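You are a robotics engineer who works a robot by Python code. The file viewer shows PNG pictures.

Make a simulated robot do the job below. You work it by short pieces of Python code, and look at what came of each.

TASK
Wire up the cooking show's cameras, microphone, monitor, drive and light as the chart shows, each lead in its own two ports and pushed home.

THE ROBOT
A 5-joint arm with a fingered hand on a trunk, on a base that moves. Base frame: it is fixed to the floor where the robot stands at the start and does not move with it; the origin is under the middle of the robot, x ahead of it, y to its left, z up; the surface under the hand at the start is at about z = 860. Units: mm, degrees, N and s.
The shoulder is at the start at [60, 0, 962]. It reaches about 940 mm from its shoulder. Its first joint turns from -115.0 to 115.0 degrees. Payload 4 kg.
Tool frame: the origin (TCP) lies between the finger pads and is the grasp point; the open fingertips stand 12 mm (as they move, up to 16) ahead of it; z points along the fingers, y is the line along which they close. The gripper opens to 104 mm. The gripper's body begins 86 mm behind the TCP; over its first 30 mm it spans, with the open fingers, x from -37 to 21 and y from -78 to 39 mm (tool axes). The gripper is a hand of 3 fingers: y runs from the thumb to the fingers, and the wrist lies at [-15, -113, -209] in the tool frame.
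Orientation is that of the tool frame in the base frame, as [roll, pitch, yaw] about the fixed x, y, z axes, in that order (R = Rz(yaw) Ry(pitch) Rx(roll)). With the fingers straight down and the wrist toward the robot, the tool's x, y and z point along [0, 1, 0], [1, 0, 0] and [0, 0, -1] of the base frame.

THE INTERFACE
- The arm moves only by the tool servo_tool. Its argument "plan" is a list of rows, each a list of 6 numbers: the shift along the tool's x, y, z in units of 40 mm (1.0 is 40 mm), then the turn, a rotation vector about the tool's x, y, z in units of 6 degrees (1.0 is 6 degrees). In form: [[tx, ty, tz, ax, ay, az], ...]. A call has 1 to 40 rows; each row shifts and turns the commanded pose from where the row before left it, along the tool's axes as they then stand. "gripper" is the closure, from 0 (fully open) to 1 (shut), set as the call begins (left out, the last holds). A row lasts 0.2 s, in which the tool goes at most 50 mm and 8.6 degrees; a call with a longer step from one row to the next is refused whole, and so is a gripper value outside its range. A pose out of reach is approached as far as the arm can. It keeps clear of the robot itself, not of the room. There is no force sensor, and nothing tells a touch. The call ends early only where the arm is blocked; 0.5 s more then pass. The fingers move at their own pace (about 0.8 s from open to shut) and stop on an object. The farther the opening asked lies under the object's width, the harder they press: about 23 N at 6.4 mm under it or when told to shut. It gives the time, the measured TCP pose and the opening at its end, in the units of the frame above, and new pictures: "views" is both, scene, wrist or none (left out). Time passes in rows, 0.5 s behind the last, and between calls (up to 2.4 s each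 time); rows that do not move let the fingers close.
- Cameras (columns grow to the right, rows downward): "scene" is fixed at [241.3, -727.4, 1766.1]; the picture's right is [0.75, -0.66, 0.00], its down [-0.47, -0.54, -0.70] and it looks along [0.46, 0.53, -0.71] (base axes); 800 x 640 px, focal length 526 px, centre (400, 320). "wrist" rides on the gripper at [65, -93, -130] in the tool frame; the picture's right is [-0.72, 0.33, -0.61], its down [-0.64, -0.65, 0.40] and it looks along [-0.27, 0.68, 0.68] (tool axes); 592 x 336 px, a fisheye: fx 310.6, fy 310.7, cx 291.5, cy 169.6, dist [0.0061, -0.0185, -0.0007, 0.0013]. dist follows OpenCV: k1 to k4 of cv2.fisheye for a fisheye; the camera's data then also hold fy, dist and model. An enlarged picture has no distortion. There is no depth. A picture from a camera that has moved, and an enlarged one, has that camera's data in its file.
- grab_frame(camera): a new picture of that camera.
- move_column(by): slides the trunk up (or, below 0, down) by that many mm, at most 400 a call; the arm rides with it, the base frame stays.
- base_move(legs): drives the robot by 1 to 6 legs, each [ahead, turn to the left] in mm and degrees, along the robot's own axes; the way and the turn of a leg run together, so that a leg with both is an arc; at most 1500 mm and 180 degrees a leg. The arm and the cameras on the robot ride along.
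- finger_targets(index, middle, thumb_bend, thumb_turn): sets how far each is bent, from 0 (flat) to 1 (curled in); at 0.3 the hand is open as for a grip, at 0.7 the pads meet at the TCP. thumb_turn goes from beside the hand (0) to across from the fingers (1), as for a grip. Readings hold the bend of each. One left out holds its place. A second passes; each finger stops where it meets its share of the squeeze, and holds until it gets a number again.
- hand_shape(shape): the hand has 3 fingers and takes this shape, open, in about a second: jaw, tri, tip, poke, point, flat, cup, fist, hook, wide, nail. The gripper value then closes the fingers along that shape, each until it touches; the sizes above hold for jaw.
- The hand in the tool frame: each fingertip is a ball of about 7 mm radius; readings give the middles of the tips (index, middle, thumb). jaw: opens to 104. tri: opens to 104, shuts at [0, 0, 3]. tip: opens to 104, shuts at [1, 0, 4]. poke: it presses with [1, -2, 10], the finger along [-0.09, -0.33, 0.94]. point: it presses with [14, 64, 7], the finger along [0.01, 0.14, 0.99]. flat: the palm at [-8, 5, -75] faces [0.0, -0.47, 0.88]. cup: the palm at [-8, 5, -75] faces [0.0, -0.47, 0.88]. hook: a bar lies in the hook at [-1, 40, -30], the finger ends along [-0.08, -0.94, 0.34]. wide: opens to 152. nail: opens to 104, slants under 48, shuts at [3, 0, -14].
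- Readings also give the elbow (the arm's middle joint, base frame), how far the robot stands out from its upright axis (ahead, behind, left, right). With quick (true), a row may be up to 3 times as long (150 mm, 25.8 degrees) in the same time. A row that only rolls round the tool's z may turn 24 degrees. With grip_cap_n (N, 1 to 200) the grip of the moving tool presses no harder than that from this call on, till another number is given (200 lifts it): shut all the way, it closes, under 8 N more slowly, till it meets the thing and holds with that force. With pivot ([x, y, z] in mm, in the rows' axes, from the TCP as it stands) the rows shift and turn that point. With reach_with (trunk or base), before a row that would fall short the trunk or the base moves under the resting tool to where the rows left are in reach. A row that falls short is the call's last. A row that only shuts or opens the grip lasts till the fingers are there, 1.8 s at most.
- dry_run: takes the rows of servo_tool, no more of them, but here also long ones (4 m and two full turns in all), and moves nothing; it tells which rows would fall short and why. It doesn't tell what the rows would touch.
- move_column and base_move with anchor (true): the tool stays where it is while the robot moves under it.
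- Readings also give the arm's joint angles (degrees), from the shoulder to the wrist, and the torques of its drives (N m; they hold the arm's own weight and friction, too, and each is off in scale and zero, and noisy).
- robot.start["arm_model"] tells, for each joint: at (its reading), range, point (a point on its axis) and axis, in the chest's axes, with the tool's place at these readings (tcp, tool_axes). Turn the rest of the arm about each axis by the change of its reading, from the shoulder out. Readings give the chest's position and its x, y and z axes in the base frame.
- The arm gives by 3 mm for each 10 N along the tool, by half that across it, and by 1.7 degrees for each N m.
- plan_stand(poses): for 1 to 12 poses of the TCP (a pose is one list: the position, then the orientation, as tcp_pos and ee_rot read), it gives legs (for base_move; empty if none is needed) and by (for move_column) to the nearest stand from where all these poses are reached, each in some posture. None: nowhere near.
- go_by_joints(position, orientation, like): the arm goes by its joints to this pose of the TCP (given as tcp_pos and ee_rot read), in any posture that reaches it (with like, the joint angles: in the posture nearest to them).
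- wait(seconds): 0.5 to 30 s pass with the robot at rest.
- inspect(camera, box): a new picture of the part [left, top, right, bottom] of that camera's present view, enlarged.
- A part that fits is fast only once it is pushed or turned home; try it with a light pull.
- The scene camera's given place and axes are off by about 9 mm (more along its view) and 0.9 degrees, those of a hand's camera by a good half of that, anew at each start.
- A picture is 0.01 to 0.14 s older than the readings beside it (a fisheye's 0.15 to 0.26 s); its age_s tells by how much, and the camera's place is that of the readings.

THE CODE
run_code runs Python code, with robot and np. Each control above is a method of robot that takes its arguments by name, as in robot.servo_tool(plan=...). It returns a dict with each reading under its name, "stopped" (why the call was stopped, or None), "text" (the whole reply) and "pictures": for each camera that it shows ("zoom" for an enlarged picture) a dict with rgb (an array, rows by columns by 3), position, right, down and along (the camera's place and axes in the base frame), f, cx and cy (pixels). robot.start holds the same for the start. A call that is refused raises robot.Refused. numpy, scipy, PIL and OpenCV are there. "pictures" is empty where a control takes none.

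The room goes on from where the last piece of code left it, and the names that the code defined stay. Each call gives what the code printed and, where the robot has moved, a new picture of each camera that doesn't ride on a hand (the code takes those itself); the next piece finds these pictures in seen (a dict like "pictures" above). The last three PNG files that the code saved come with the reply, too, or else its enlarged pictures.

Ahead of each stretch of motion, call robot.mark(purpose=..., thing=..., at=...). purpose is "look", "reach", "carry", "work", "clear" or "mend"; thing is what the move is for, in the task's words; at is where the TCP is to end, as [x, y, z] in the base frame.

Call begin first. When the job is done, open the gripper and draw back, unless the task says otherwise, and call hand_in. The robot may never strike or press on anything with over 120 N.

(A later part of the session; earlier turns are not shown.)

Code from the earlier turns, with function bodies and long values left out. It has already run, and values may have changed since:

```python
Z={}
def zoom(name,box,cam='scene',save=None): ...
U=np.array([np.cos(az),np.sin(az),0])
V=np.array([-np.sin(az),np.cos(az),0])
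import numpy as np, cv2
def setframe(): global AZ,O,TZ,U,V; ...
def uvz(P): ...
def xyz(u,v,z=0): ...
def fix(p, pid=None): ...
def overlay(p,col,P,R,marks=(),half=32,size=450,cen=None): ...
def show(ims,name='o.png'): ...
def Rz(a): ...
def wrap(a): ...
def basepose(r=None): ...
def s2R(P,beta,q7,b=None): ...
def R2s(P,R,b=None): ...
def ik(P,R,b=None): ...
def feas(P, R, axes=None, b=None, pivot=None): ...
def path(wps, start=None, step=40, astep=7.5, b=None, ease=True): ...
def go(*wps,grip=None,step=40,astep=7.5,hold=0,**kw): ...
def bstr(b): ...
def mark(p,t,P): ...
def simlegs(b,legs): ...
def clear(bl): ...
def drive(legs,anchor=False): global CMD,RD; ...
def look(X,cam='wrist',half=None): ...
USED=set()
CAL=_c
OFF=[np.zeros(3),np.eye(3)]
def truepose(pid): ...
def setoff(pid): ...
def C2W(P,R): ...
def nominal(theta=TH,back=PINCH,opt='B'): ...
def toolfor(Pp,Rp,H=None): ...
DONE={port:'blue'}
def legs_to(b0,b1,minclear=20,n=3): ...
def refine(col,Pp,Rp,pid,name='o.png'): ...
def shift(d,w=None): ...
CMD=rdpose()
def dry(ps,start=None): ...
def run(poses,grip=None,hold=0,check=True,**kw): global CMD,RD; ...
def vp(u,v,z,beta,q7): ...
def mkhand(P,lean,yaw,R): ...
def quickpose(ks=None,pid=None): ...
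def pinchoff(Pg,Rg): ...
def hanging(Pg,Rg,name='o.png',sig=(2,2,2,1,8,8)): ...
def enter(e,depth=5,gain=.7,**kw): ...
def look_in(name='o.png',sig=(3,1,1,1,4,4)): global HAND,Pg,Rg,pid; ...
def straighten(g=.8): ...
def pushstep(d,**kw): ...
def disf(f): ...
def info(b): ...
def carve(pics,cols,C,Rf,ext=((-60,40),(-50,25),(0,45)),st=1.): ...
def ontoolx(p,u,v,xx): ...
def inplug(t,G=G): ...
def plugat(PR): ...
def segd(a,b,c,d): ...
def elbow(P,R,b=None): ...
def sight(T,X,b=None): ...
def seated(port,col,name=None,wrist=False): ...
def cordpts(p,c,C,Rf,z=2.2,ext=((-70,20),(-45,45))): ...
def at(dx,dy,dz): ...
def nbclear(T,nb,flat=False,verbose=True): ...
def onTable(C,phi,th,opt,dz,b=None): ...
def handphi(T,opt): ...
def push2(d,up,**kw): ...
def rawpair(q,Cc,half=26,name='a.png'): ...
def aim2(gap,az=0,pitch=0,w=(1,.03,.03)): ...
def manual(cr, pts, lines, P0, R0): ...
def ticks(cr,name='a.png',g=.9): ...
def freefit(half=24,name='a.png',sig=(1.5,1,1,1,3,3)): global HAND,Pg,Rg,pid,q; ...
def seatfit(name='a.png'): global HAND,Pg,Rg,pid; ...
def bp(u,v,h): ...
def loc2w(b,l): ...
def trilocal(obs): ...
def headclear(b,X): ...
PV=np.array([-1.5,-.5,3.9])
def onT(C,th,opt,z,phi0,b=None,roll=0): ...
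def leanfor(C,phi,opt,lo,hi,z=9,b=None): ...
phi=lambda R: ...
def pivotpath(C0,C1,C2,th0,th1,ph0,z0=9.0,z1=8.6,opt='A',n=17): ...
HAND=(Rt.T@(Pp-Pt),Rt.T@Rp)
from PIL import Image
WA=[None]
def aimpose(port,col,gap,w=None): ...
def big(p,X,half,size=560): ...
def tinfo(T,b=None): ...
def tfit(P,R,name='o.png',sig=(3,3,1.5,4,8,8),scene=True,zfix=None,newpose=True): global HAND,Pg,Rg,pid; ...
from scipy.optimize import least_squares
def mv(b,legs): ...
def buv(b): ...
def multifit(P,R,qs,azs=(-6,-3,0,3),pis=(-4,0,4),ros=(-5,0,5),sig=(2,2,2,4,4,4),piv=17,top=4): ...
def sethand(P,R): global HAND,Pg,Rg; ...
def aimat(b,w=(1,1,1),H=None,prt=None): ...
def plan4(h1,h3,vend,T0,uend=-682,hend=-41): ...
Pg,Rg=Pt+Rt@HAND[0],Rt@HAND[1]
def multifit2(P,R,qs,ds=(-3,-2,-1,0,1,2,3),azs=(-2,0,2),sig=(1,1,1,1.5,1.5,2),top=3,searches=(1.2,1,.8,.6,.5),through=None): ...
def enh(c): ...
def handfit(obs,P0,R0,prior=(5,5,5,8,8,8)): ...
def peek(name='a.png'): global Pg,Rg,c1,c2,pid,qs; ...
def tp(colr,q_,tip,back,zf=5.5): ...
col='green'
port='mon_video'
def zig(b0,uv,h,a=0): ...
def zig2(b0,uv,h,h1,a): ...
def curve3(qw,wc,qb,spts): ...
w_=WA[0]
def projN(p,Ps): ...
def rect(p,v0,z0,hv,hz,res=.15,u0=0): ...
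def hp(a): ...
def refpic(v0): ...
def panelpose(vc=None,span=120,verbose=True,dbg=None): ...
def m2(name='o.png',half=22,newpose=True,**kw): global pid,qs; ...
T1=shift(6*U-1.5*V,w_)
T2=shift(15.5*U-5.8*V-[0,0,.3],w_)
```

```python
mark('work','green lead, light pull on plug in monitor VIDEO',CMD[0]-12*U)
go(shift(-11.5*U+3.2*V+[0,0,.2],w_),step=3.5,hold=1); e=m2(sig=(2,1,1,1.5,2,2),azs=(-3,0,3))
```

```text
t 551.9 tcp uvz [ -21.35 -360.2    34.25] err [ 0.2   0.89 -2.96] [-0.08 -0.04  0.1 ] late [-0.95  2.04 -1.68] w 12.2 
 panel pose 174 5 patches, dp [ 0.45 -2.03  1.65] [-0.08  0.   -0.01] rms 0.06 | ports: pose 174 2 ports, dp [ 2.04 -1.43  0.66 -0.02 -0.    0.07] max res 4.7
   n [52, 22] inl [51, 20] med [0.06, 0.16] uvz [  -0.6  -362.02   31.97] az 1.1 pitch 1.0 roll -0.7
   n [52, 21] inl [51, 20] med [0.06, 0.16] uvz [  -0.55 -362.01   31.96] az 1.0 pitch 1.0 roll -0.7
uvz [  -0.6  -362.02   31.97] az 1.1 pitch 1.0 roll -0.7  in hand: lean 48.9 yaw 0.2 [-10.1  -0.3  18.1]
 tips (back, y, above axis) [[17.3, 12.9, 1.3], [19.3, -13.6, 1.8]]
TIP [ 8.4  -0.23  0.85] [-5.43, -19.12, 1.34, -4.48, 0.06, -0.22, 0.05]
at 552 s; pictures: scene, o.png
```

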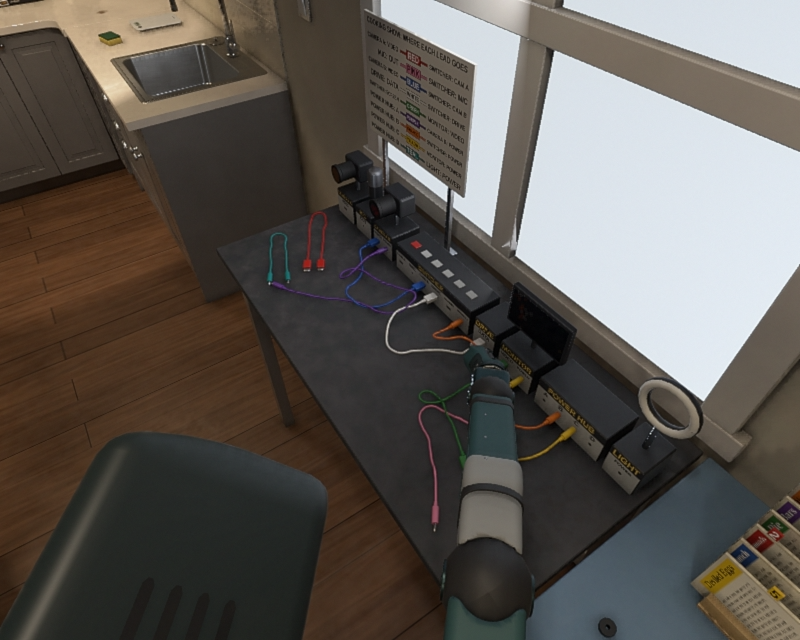

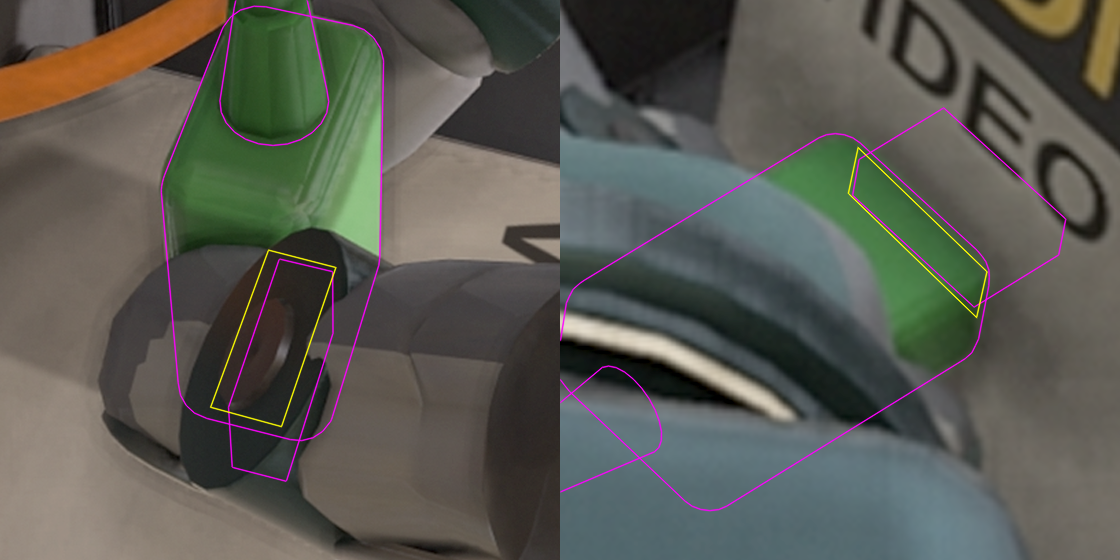

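```python
USED.add(port); DONE[port]=col; mark('clear','green lead, plug in monitor VIDEO',CMD[0]-130*U+[0,0,90])
run([shift(2.5*U,w_)],grip=.71,hold=1)
bb,q7,_,_=R2s(*CMD); u0,v0,z0=uvz(CMD[0])
OFF[0]*=0; OFF[1]=np.eye(3)
go(vp(u0-22,v0,z0+20,bb,q7),vp(u0-75,v0-25,z0+70,bb-6,q7*.7),vp(-170,-470,125,42,10),step=30,hold=1)
pid=quickpose()
w=robot.grab_frame(camera='wrist')['pictures']['wrist']; Image.fromarray(w['rgb']).resize((1184,672)).save('w.png')
zoom('c',[380,360,600,536]); Image.fromarray(Z['c']['rgb']).save('c.png')
show(seated('mon_video','green'),'a.png')
```

```text
t 552.8 tcp uvz [ -22.27 -358.72   34.96] err [-3.22  2.36 -2.24] [-0.09  0.05  0.25] late [-0.29  3.05 -2.18] w 31.5 
t 555.9 tcp uvz [-171.62 -470.08  124.55] err [-1.62 -0.08 -0.45] [0.11 0.02 0.12] late [-1.65  0.54 -0.08] w 32.2 
 pose 175 2 ports, dp [ 0.9  -1.38  0.95 -0.13 -0.05 -0.05] max res 0.2
mon_video green uvz [  -0.41 -361.71   31.19] az 0.6 pitch 0.1 roll -0.0
at 556 s; pictures: scene, w.png, c.png, a.png
```

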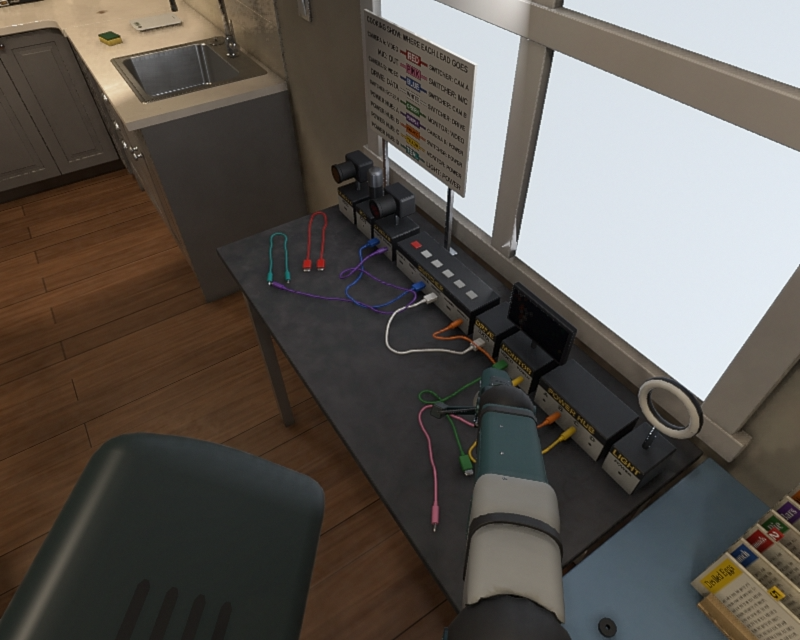

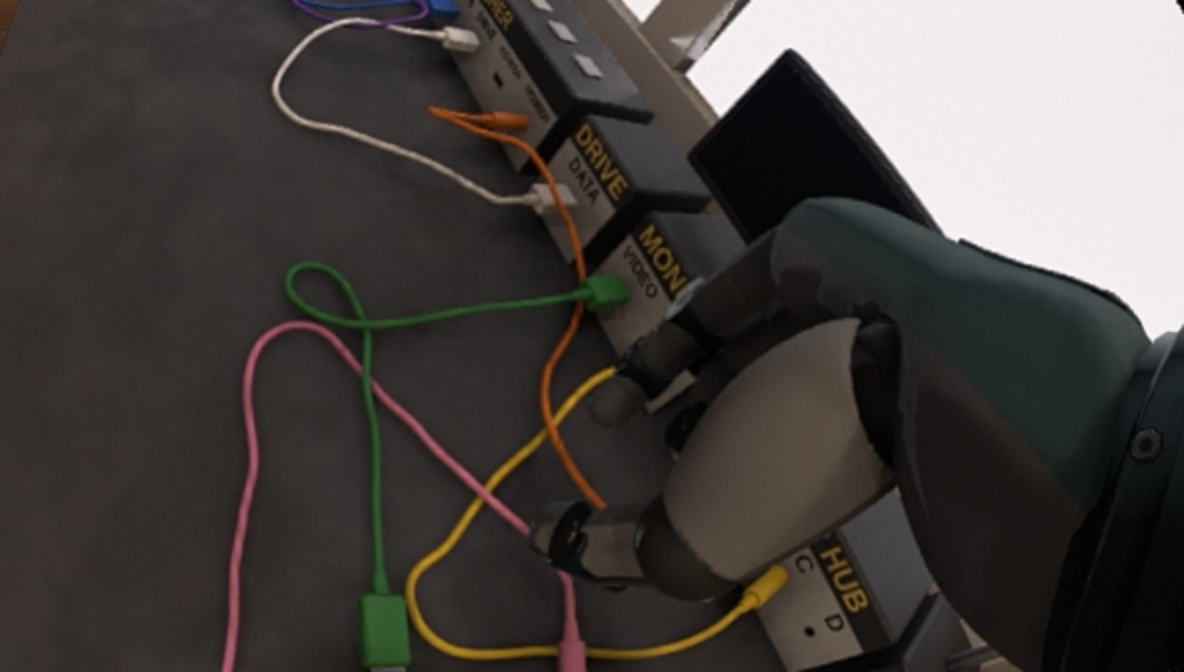

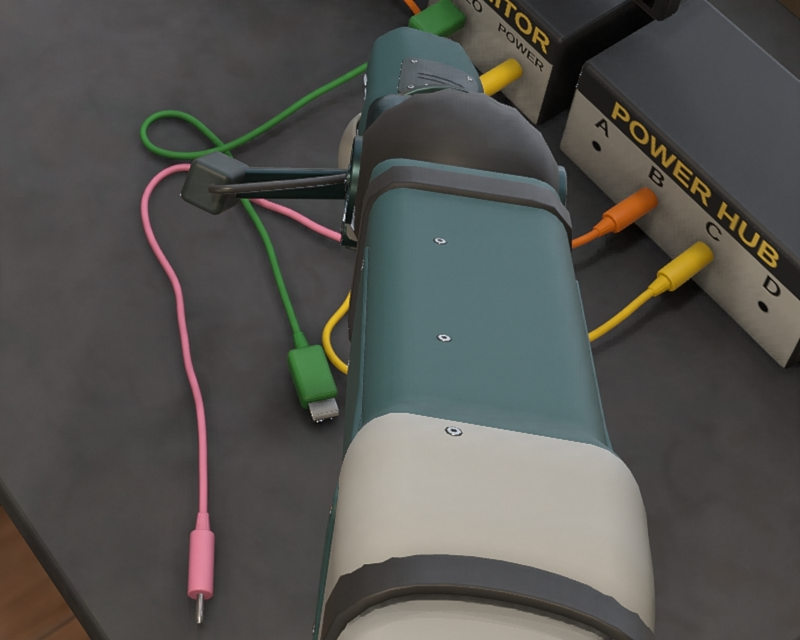

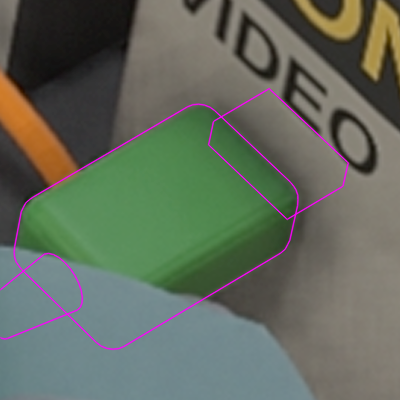

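```python
port='sw_screen'; X=CAL['L'][port]
qc=fix(Z['c']); r=tp('green',qc,(325,418),(306,348)); G2=r[:2]; r2=tp('pink',qc,(200,622),(202,530)); K2=r2[:2]; show([r[2],r2[2]],'a.png')
Hn=nominal(48.5,20,'A'); Hn=(Hn[0],Hn[1]@Rz(-4)); Te=toolfor(X,Rz(AZ),Hn)
for h in (-20,0,15,30,45,60,90):
    for sh in ([-628,-766],):
        uv=np.array(sh)-60*np.array([np.cos(np.radians(h)),np.sin(np.radians(h))]); b=bp(*uv,h); k=ik(*Te,b=b)
        print(h,uv.round(),round(clear([b])),headclear(b,X),headclear(b,G2[0]),k['eps'],k['D'])
print([ (h,[round(clear([bp(u,-760,h)])) for u in (-680,-700,-720)]) for h in (60,90)])
b0=basepose()
for h in (0,15,30):
    uv=np.array([-630,-764])-60*np.array([np.cos(np.radians(h)),np.sin(np.radians(h))]); legs_to(b0,bp(*uv,h),n=4)
```

```text
green uvz [-212.25 -503.24    5.59] az -111.6 pitch 0.3 roll -0.1
pink uvz [-322.27 -549.31    5.83] az -128.5 pitch 1.2 roll 0.0
-20 [-684. -745.] 45 134 122 2.85 671
0 [-688. -766.] 51 144 123 2.85 671
15 [-686. -782.] 46 143 121 2.85 671
30 [-680. -796.] 33 141 118 2.85 671
45 [-670. -808.] 16 139 115 2.85 671
60 [-658. -818.] 0 136 112 2.85 671
90 [-628. -826.] 0 131 106 2.85 671
[(60, [13, 33, 53]), (90, [3, 23, 43])]
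  [[0.0, 139.4], [189.2, -55.0], [0.0, -64.0]] clear 20
  [[0.0, 141.9], [190.6, -60.0], [0.0, -61.5]] clear 22
  [[0.0, 144.4], [192.1, -65.0], [0.0, -59.0]] clear 23
  [[0.0, 146.9], [193.8, -70.0], [0.0, -56.5]] clear 25
  [[0.0, 141.4], [174.3, -60.0], [0.0, -46.0]] clear 21
  [[0.0, 143.9], [175.7, -65.0], [0.0, -43.5]] clear 22
  [[0.0, 146.4], [177.2, -70.0], [0.0, -41.0]] clear 24
  [[0.0, 148.9], [178.9, -75.0], [0.0, -38.5]] clear 25
  [[0.0, 144.2], [161.8, -70.0], [0.0, -23.8]] clear 21
  [[0.0, 146.7], [163.4, -75.0], [0.0, -21.3]] clear 21
  [[0.0, 149.2], [165.0, -80.0], [0.0, -18.8]] clear 24
  [[0.0, 151.7], [166.8, -85.0], [0.0, -16.3]] clear 25
at 556 s; pictures: a.png
```

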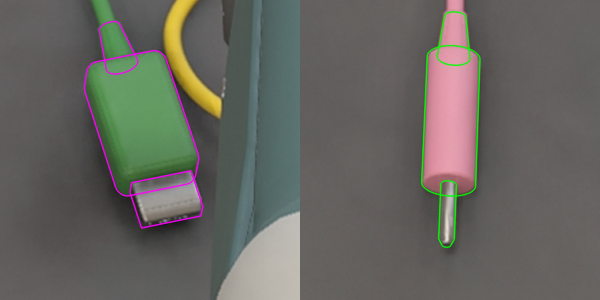

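```python
def zig3(b0,uv,h0,h):
    hb=wrap(b0[2]-AZ)
    def mk(x): return [[0,h0-hb],[-x[0],0],[0,h-h0],[x[1],0]]
    x=least_squares(lambda x:buv(mv(b0,mk(x)))-np.array(uv),[200,300]).x; return [[float(a),float(b)] for a,b in mk(x) if abs(a)+abs(b)>.5]
def chk(legs,Pa,q7):
    bs=simlegs(basepose(),legs); b1=bs[-1]; Ta=(Pa,s2R(Pa,0,q7,b1)); ks=[ik(*Ta,b=b) for b in bs]
    print(np.round(legs).tolist(),bstr(b1),'clear',round(clear(bs)),all(k['ok'] for k in ks),'D',max(k['D'] for k in ks),'J1',round(min(k['q'][0] for k in ks)),'q7 start',ks[0]['q'][-1].round()); return Ta,all(k['ok'] for k in ks) and clear(bs)>18
h=24; uv=np.array([-631,-762])-60*np.array([np.cos(np.radians(h)),np.sin(np.radians(h))])
legs=zig3(b0,uv,-50,h); Ta,ok=chk(legs,xyz(-235,-520,115),55)
if ok:
    mark('reach','green lead, second plug',G2[0]); go(Ta,step=30,grip=.725); drive(legs,anchor=True)
```

```text
[[0.0, -30.0], [-152.0, 0.0], [0.0, 74.0], [106.0, 0.0]] u -686 v -786 head 24.0 z 1076 clear 39 True D 639 J1 -95 q7 start 73.0
t 558.8 tcp uvz [-235.1  -522.03  114.11] err [-0.1  -2.03 -0.89] [-0.11  0.05  0.18] late [ 0.46 -1.31 -0.23] w 27.6 
t 579.5 planned u -686 v -786 head 24.0 z 1076 | got u -688 v -783 head 25.0 z 1075 | clear 39 tcp [-231.62 -519.62  113.83] 
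 tool moved (array([ 3.4 , -0.13, -1.17]), array([-0.17,  0.02,  0.25]))
at 580 s; pictures: scene
```

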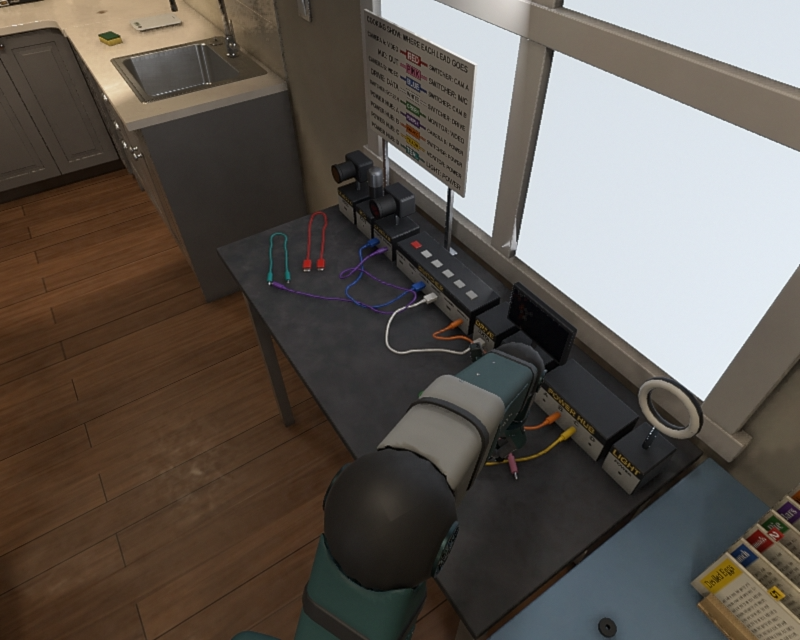

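```python
OFF[0]*=0; OFF[1]=np.eye(3)
Pp=xyz(*uvz(G2[0])[:2],5.4); Rp=Rz(AZ-111.6); ph=phi(Rp); C0=Pp-15.5*Rp[:,0]
for th in (-62,-58,-54,-50):
    T=onT(C0,th,'A',8.0,ph); print(th,round(handphi(T,'A'),1),tinfo(T),nbclear(T,'hubB')['table'])
th0=-57; G=onT(C0,th0,'A',8.0,ph); bG,qG,_,_=R2s(*G)
P3=G[0]+[0,0,16]+24*Rp[:,0]
go((P3,s2R(P3,bG,qG)),step=25,hold=2)
pid=quickpose(); Pp,Rp=refine(col,Pp,Rp,pid); pinchoff(Pp,Rp)
w=robot.grab_frame(camera='wrist')['pictures']['wrist']; Image.fromarray(w['rgb']).resize((1184,672)).save('w.png')
```

```text
-62 -111.9 tcp [-207. -492.   11.] D 305 ok True q [ -3.  40. 140. -68.  72.] beta 68 cam [-326. -535.  129.] (np.float64(0.7), 'th1')
-58 -110.8 tcp [-207. -491.   11.] D 306 ok True q [ -3.  37. 140. -63.  69.] beta 65 cam [-322. -530.  134.] (np.float64(0.7), 'th1')
-54 -109.4 tcp [-207. -491.   12.] D 308 ok True q [ -3.  35. 140. -57.  66.] beta 62 cam [-318. -524.  140.] (np.float64(0.7), 'th1')
-50 -107.8 tcp [-207. -491.   12.] D 311 ok True q [ -3.  33. 139. -51.  63.] beta 59 cam [-314. -518.  144.] (np.float64(0.7), 'th1')
t 582.0 tcp uvz [-216.36 -514.63   28.42] err [-0.59 -1.02  1.04] [-0.07 -0.09  0.01] late [1.58 0.2  0.88] w 27.6 
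 pose 176 6 ports, dp [-0.54 -1.33 -1.96 -0.01  0.12 -0.1 ] max res 0.2
 fit green n [63, 0] inl [62, 0] med [0.04, None] d [-0.7   0.7  -2.26 -0.84 -1.9  -0.96] sd [0.38 0.36 0.55 1.22 0.91 0.74]
  green uvz [-211.57 -502.75    3.64] az -112.5 pitch 1.9 roll -0.8
 tips (back, y, above axis) [[-11.8, 20.9, 19.6], [-12.2, -21.5, 21.1]]
at 582 s; pictures: scene, o.png, w.png
```

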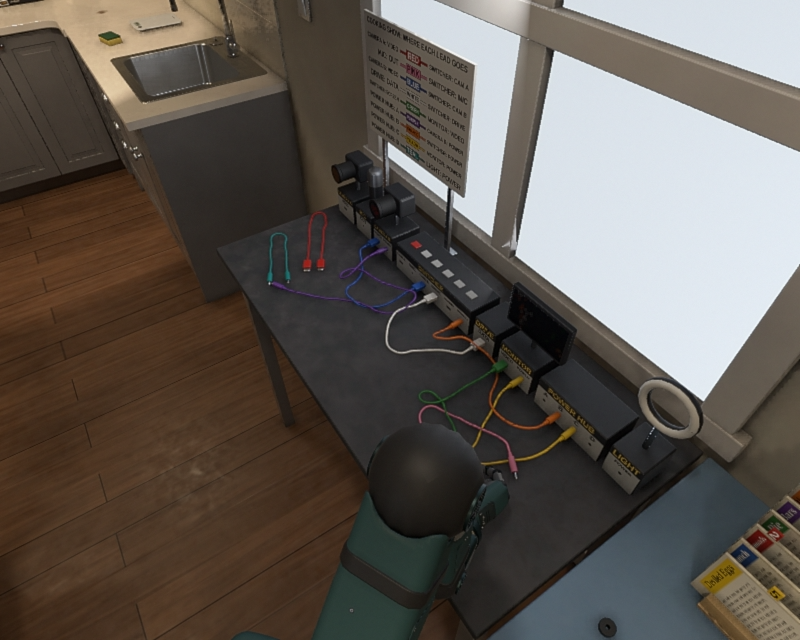

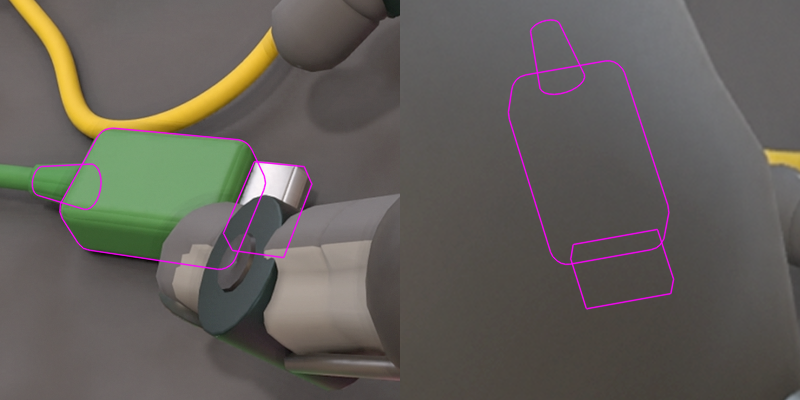

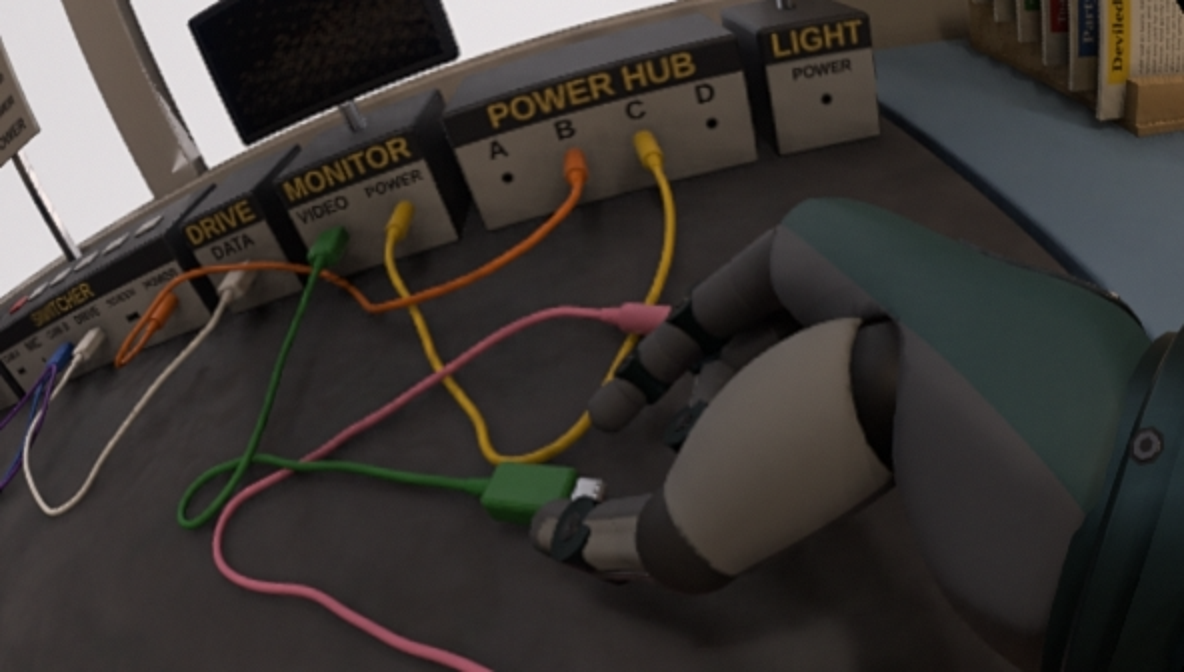

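```python
setoff(pid); OFF[0]*=.7; OFF[0][2]=.9; OFF[1]=np.eye(3)
Pp=xyz(-211.9,-503,5.4); Rp=Rz(AZ-112.2); ph=phi(Rp); C0=Pp-14*Rp[:,0]-1.0*Rp[:,1]; th0=-59
G=onT(C0,th0,'A',8.0,ph); Gm=onT(C0+17*Rp[:,0],th0,'A',8.6,ph)
go(Gm,G,step=9,hold=2)
run([G],grip=1,grip_cap_n=5,hold=2)
tfit(Pp,Rp,scene=False,sig=(3,3,3,4,5,6))
w=robot.grab_frame(camera='wrist')['pictures']['wrist']; Image.fromarray(w['rgb']).resize((1184,672)).save('w.png')
```

```text
off [-0.93 -2.41 -0.92] [-0.09  0.04 -0.08]
t 583.5 tcp uvz [-207.72 -491.46   12.17] err [-0.38 -0.91  1.77] [ 0.16 -0.05 -0.21] late [ 0.41 -0.15  1.43] w 27.6 
t 585.4 tcp uvz [-207.84 -491.37   12.16] err [-0.5  -0.81  1.76] [ 0.16 -0.05 -0.2 ] late [ 0.38 -0.04  1.52] w 13.2 
 pose 177 6 ports, dp [ 0.46 -1.23  0.39  0.06 -0.03  0.1 ] max res 1.1
 fit green n [48] inl [48] med [0.03] d [-3.37  1.6  -0.97  0.47 -0.11  1.38] sd [0.48 0.52 0.62 2.43 0.93 0.83]
uvz [-208.81 -500.61    4.47] az -110.8 pitch 0.1 roll 0.5  in hand: lean -59.4 yaw 0.3 [-11.1   1.4  -2.9] pinch [-206.75 -489.92    9.26]
 tips (back, y, above axis) [[11.3, 13.4, 7.5], [11.2, -16.7, 6.2]]
at 585 s; pictures: scene, o.png, w.png
```

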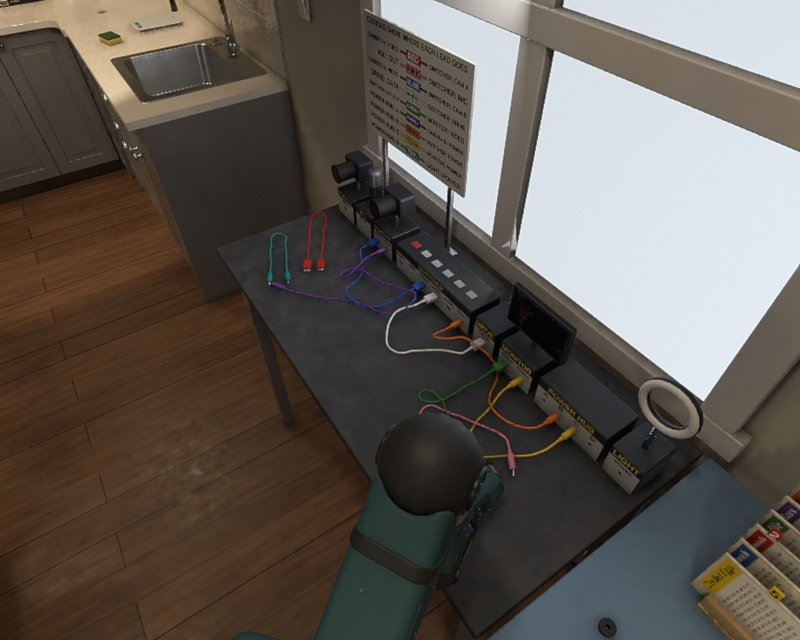

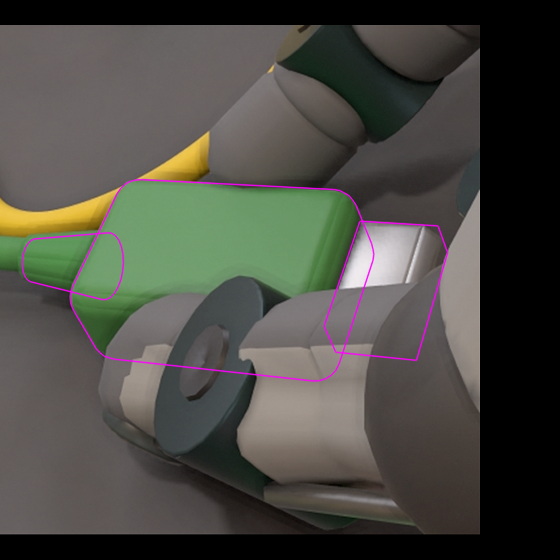

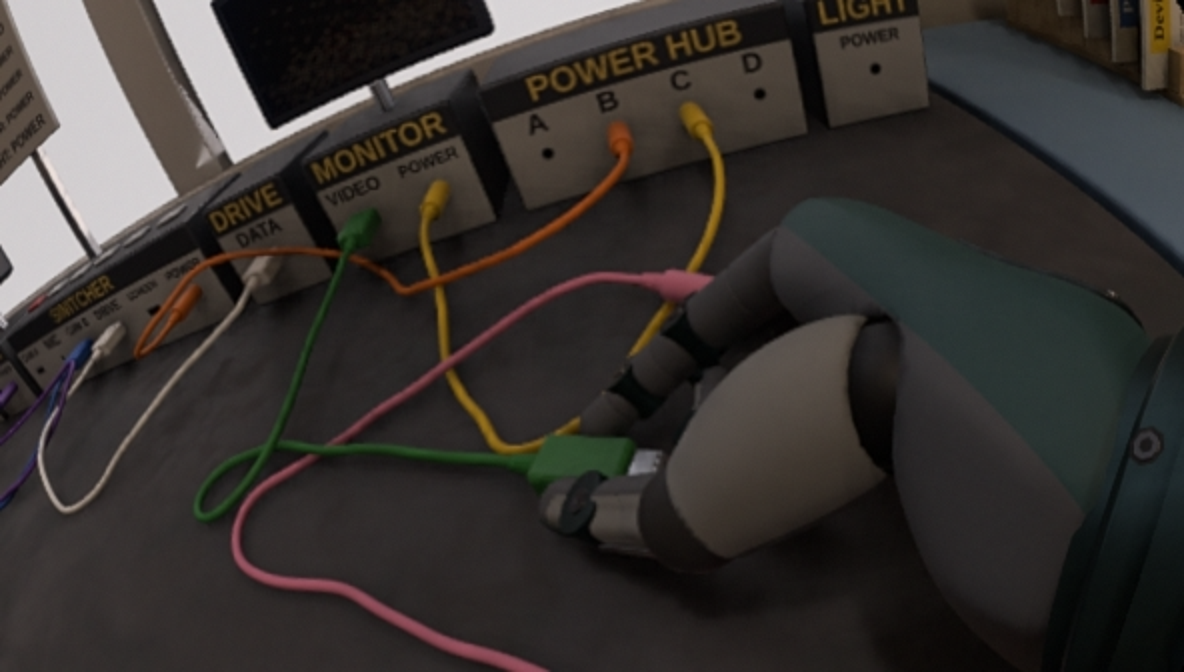

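```python
setoff(pid); OFF[0][2]=1.5; OFF[1]=np.eye(3)
Rp=Rz(AZ-110.8); ph=phi(Rp); C0=Pg-16*Rp[:,0]; C0[2]=TZ
G=onT(C0,th0,'A',7.4,ph)
run([CMD],grip=.76); go(G,step=3,hold=1)
run([G],grip=1,grip_cap_n=5,hold=1)
tfit(Pg,Rp,scene=False,sig=(3,3,3,4,5,6))
```

```text
off [ 0.13 -1.96  2.15] [ 0.21 -0.1  -0.1 ]
t 586.9 tcp uvz [-207.84 -491.36   12.16] err [-0.5  -0.81  1.77] [ 0.16 -0.05 -0.2 ] late [ 0.38 -0.03  1.43] w 27.6 
t 587.7 tcp uvz [-204.36 -486.68   11.28] err [-0.67 -0.4   2.09] [ 0.33 -0.05 -0.2 ] late [0.98 0.88 1.25] w 24.5 
t 589.0 tcp uvz [-204.21 -486.64   11.45] err [-0.51 -0.36  2.25] [ 0.35 -0.07 -0.21] late [0.94 0.9  1.11] w 9.8 
 pose 178 6 ports, dp [-0.16 -1.25  0.21 -0.   -0.01  0.05] max res 0.9
 fit green n [43] inl [43] med [0.02] d [-0.65  0.06 -0.57 -1.03 -0.93  0.75] sd [0.44 0.54 0.66 2.85 0.9  0.84]
uvz [-208.33 -500.1     4.14] az -110.0 pitch 0.9 roll -1.0  in hand: lean -60.3 yaw 0.8 [-13.    0.5  -7.3] pinch [-203.73 -485.3     8.38]
 tips (back, y, above axis) [[16.5, 12.7, 5.3], [15.1, -16.2, 5.7]]
at 589 s; pictures: scene, o.png
```

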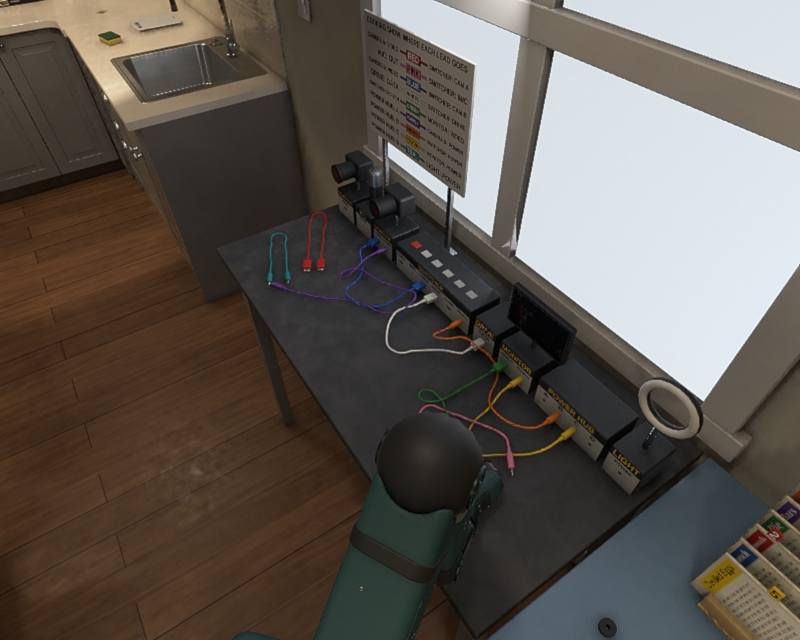

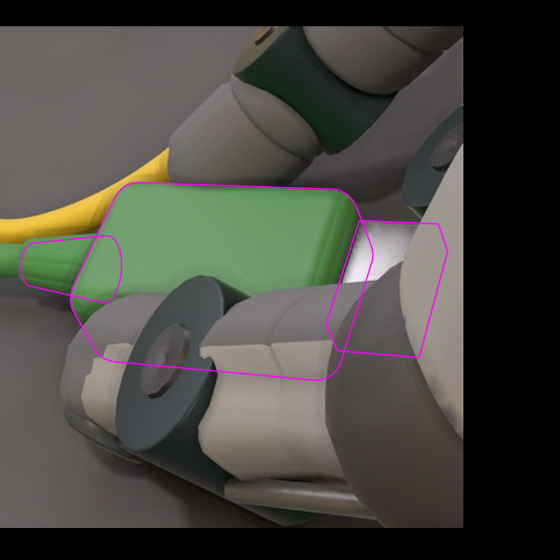

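```python
setoff(pid); OFF[0][2]=1.1; OFF[1]=np.eye(3)
Pt,Rt=truepose(pid); C0=Pt+Rt@PV; C0[2]=TZ
C1=xyz(-226,-483,0); C2=xyz(-234,-476,0)
ps=pivotpath(C0,C1,C2,th0,55,ph,z0=7.0,z1=8.2,n=24)
print([ik(*T)['ok'] for T in ps]); print(tinfo(ps[-1]),handphi(ps[-1],'A')); print(dry(ps))
mark('carry','green lead, turn second plug toward the ports',ps[-1][0])
run(ps,grip_cap_n=3.5,hold=1)
Pt,Rt=C2W(*CMD); Rq=Rz(AZ+handphi(CMD,'A')-8); Pq=Pt+Rt@PV+18*Rq[:,0]; Pq[2]=TZ+5
pid=quickpose(); qs=[fix(look(Pq-14*Rq[:,0],half=50),pid),fix(look(Pq-10*U,'scene'))]
P_,R_=multifit2(Pq,Rq,qs,azs=(-6,0,6),sig=(3,3,2,4,5,5),searches=(3,2,1.5,1,.8,.6,.5)); sethand(P_,R_)
show([overlay(q_,col,Pg,Rg,size=560,half=30) for q_ in qs],'o.png')
```

```text
off [-0.48 -1.62  2.46] [ 0.33 -0.14 -0.16]
[True, True, True, True, True, True, True, True, True, True, True, True, True, True, True, True, True, True, True, True, True, True, True, True]
tcp [-238. -474.    8.] D 299 ok True q [-14.  31. 142. -55. -67.] beta 63 cam [-387. -558.   31.] -3.7561859234963038
every row is in reach
t 594.3 tcp uvz [-239.87 -474.76    8.3 ] err [-2.34 -1.15  0.19] [-0.14  0.1   0.1 ] late [ 0.35 -0.58 -1.04] w 7.4 
 pose 179 2 ports, dp [ 1.01  0.7   1.47 -0.03 -0.09 -0.21] max res 0.4
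   n [43, 52] inl [41, 45] med [0.1, 0.07] uvz [-217.03 -481.77    8.05] az -13.0 pitch 3.5 roll -2.9
   n [43, 53] inl [41, 44] med [0.08, 0.07] uvz [-217.12 -481.84    8.15] az -13.3 pitch 3.8 roll -3.0
   n [43, 53] inl [41, 44] med [0.08, 0.07] uvz [-217.12 -481.84    8.15] az -13.3 pitch 3.8 roll -3.0
uvz [-217.03 -481.77    8.05] az -13.0 pitch 3.5 roll -2.9  in hand: lean 51.5 yaw -9.1 [-11.4  -6.3  19.4]
 tips (back, y, above axis) [[21.3, 18.5, 0.2], [18.1, -8.7, 1.5]]
at 594 s; pictures: scene, o.png
```

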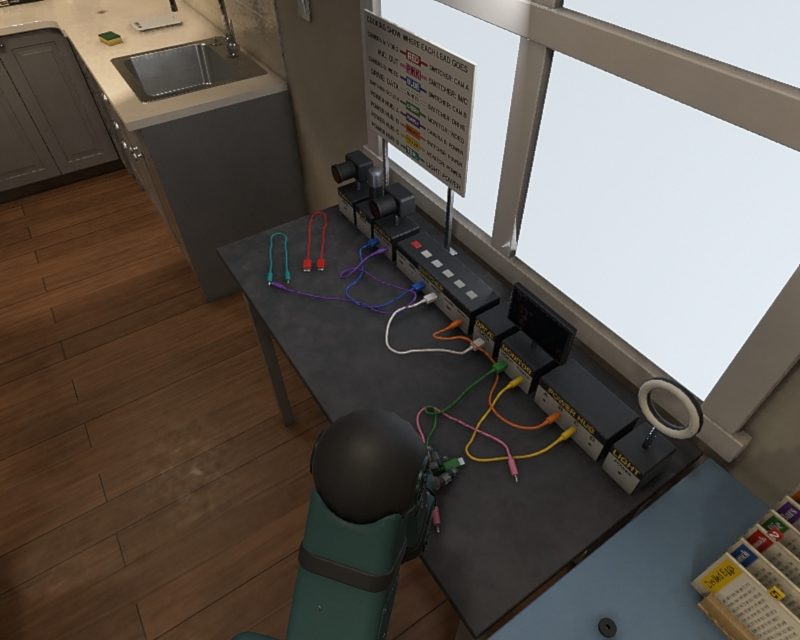

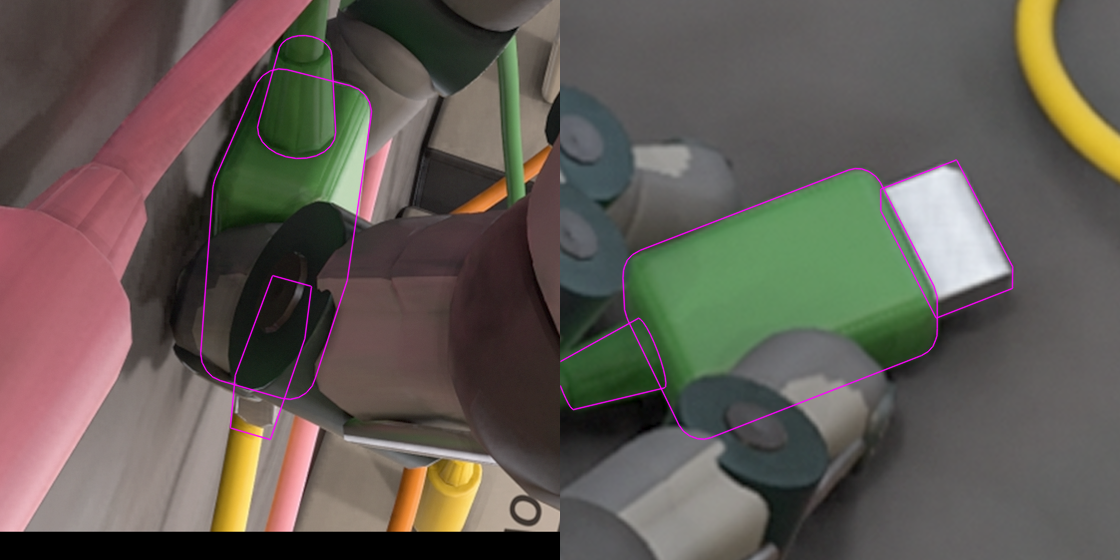

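```python
w=robot.grab_frame(camera='wrist')['pictures']['wrist']; Image.fromarray(w['rgb']).resize((1184,672)).save('w.png')
zoom('c',[390,390,500,478]); Image.fromarray(Z['c']['rgb']).save('c.png')
```

```text
at 594 s; pictures: w.png, c.png
```

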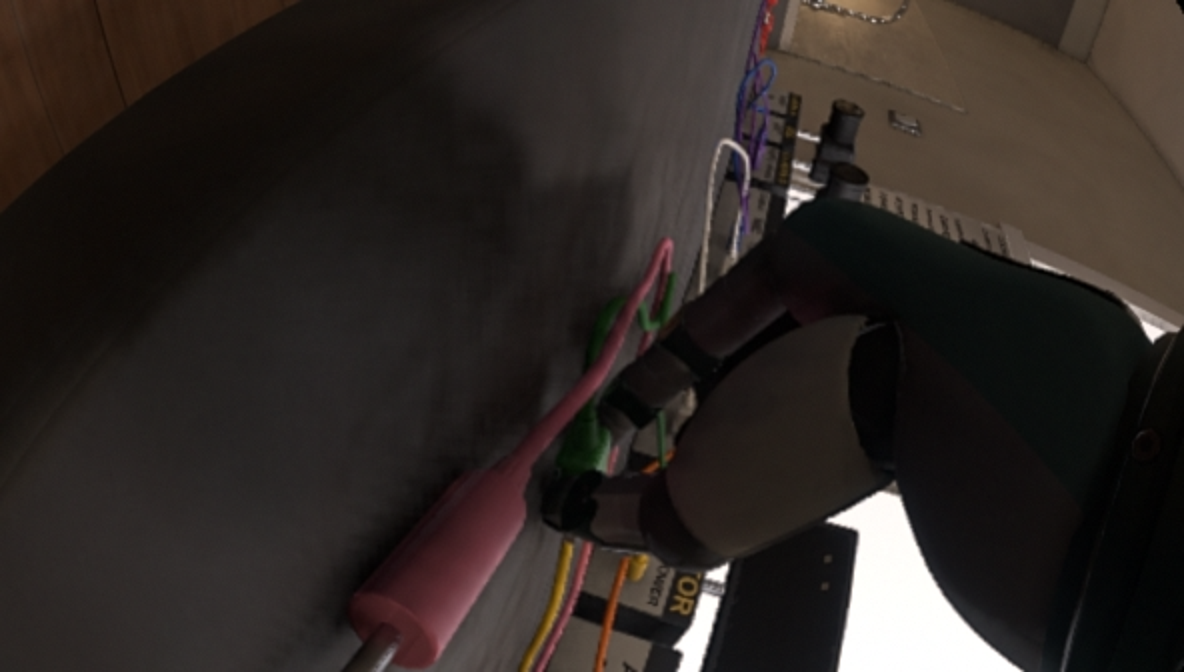

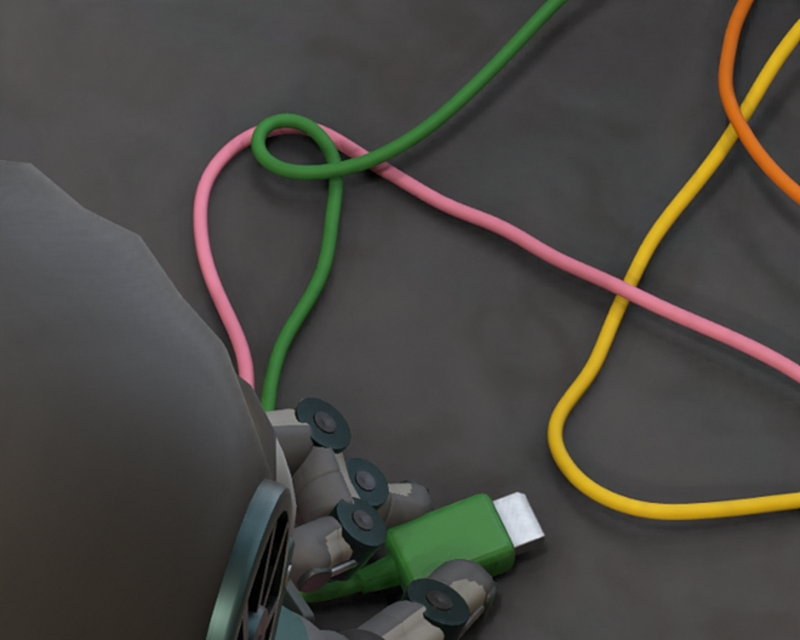

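```python
run([feas(CMD[0]+[0,0,2.5],CMD[1],axes=[[0,0,1]],pivot=PV)],grip=1,grip_cap_n=200,hold=2)
OFF[0]*=0; OFF[1]=np.eye(3)
bb,q7,_,_=R2s(*CMD); u0,v0,z0=uvz(CMD[0]); X=CAL['L'][port]
mark('carry','green lead, second plug to switcher SCREEN',X-40*U)
Tp=aimpose(port,col,55,(1,1,1)); b2,q2,_,_=R2s(*Tp); up,vp_,zp=uvz(Tp[0])
wps=[vp(u0+22,v0+6,z0+22,bb,q7),vp(-205,-400,115,bb-2,q7),vp(-160,-250,125,b2,q2),vp(up,vp_,zp+45,b2,q2)]
ps=path(wps,step=30); print([ik(*T)['ok'] for T in ps])
run(ps,hold=2)
pid=panelpose(); Pt,Rt=truepose(pid); Pq,Rq=Pt+Rt@HAND[0],Rt@HAND[1]; qs=[fix(look(Pq-14*Rq[:,0],half=50),pid),fix(look(Pq-10*U,'scene'))]
P_,R_=multifit2(Pq,Rq,qs,azs=(-3,0,3,6),sig=(2,2,2,3,3,3),searches=(2,1.5,1,.8,.6,.5)); sethand(P_,R_)
show([overlay(q_,col,Pg,Rg,size=500,half=30) for q_ in qs],'o.png')
w=robot.grab_frame(camera='wrist')['pictures']['wrist']; Image.fromarray(w['rgb']).resize((1184,672)).save('w.png')
```

```text
t 595.2 tcp uvz [-238.81 -472.24   10.27] err [-1.28  1.37 -0.34] [ 0.07  0.15 -0.01] late [ 0.42  1.09 -1.56] w 6.9 
 aim uvz [ -63.96 -160.79   31.06] az -3.5 pitch 1.5 roll -1.3 617
[True, True, True, True, True, True, True, True, True, True, True, True, True, True, True, True]
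t 599.2 tcp uvz [ -88.57 -158.38   80.19] err [-1.74 -1.65  1.51] [ 0.24 -0.02 -0.07] late [-0.9   0.78 -0.55] w 6.7 
 panel pose 180 14 patches, dp [-0.48 -0.69  0.75] [ 0.09 -0.01 -0.05] rms 0.16 | ports: pose 180 4 ports, dp [ 0.04 -0.32 -0.   -0.   -0.    0.02] max res 0.2
   n [43, 39] inl [41, 38] med [0.06, 0.09] uvz [ -65.7  -160.69   78.07] az -0.4 pitch 3.5 roll -1.7
   n [42, 39] inl [39, 38] med [0.06, 0.08] uvz [ -65.74 -160.7    78.1 ] az -0.4 pitch 3.6 roll -1.8
   n [43, 39] inl [41, 37] med [0.06, 0.09] uvz [ -65.68 -160.68   78.06] az -0.4 pitch 3.5 roll -1.7
uvz [ -65.7  -160.69   78.07] az -0.4 pitch 3.5 roll -1.7  in hand: lean 49.5 yaw -5.8 [-11.6  -3.9  20.1]
 tips (back, y, above axis) [[21.9, 14.8, 0.5], [19.9, -9.1, 1.3]]
at 599 s; pictures: scene, o.png, w.png
```

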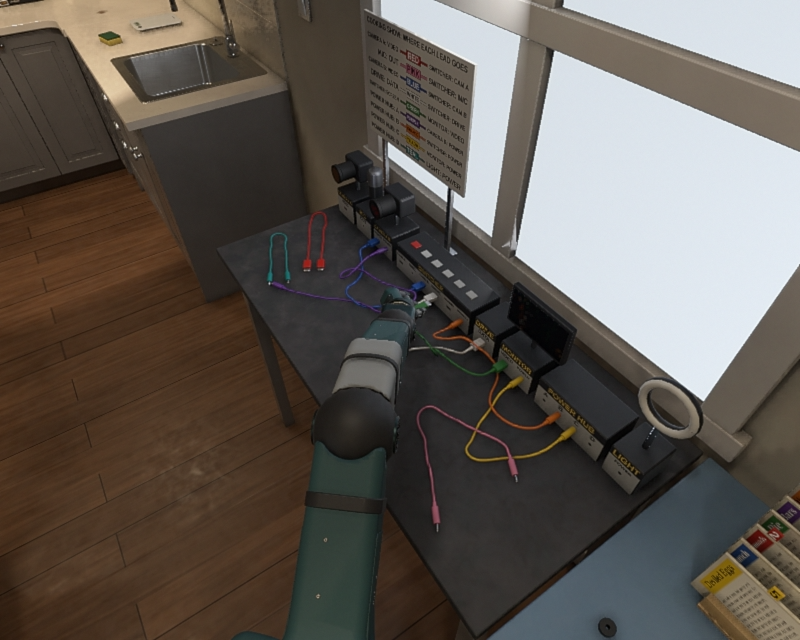

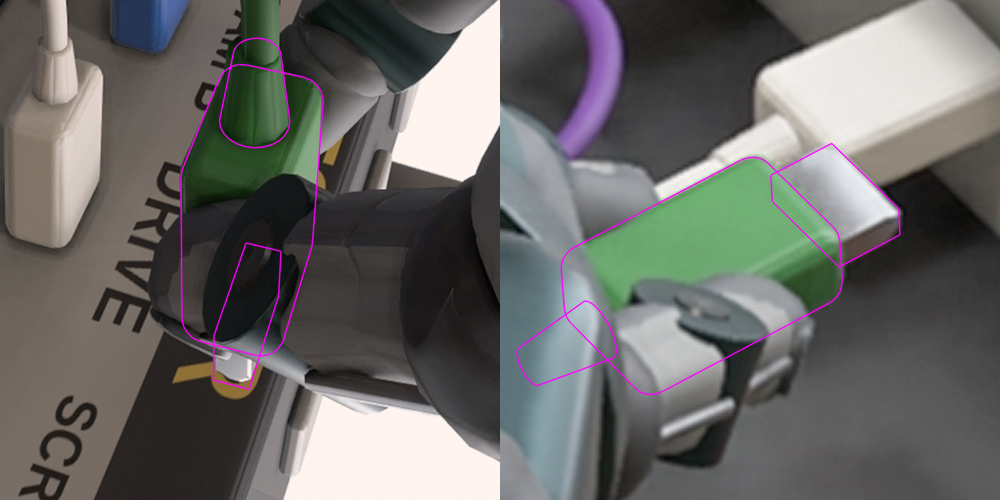

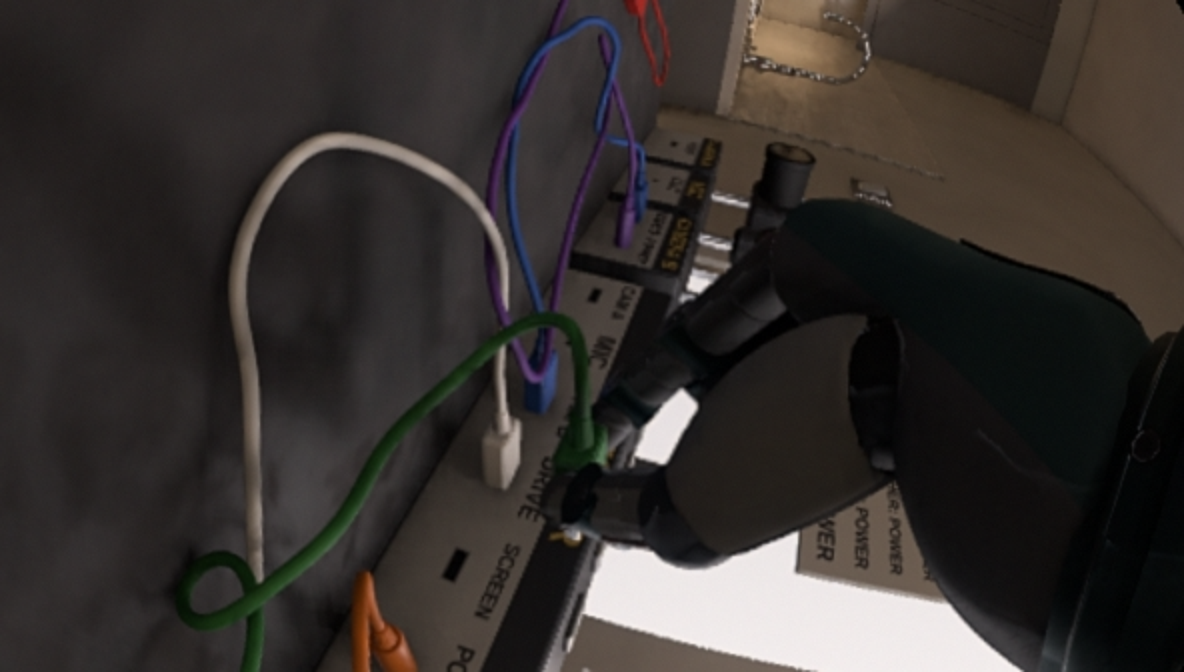

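```python
WA[0]=(1,1.3,.85); w_=WA[0]
OFF[0]*=0; OFF[1]=np.eye(3); OFF[0]+=-.5*U-.6*V
T1=aimpose(port,col,22); T1=(T1[0]+[0,0,8],T1[1]); T2=aimpose(port,col,7); T3=aimpose(port,col,2.5)
run(path([T1,T2],step=20)+[T3],hold=3)
e=m2()
```

```text
aim uvz [ -30.96 -160.92   30.88] az -2.7 pitch 2.6 roll -1.4 640
 aim uvz [ -15.95 -160.85   30.81] az -3.1 pitch 3.0 roll -1.7 650
 aim uvz [ -11.45 -160.83   30.79] az -3.3 pitch 3.2 roll -1.7 653
t 601.3 tcp uvz [ -36.19 -156.85   32.39] err [-2.01  0.59 -1.42] [-0.    0.18  0.  ] late [-0.34  0.61 -2.15] w 7.0 
 panel pose 181 4 patches, dp [ 0.68 -1.11  2.01] [-0.02 -0.   -0.  ] rms 0.02 | ports: pose 181 2 ports, dp [ 0.91 -0.77  1.2  -0.05 -0.   -0.01] max res 0.3
   n [43, 39] inl [38, 32] med [0.04, 0.23] uvz [ -12.68 -160.92   31.39] az -3.1 pitch 2.7 roll -0.1
   n [43, 39] inl [38, 31] med [0.03, 0.16] uvz [ -13.01 -161.17   31.58] az -3.1 pitch 3.0 roll -0.4
uvz [ -12.68 -160.92   31.39] az -3.1 pitch 2.7 roll -0.1  in hand: lean 49.9 yaw -5.6 [-11.4  -4.1  19.8]
 tips (back, y, above axis) [[21.5, 15.0, 0.3], [19.6, -8.9, 1.0]]
TIP [-3.72 -0.07  0.52] [-0.67, -18.95, 1.35, -5.45, 0.06, -0.63, -0.08]
at 601 s; pictures: scene, o.png
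```

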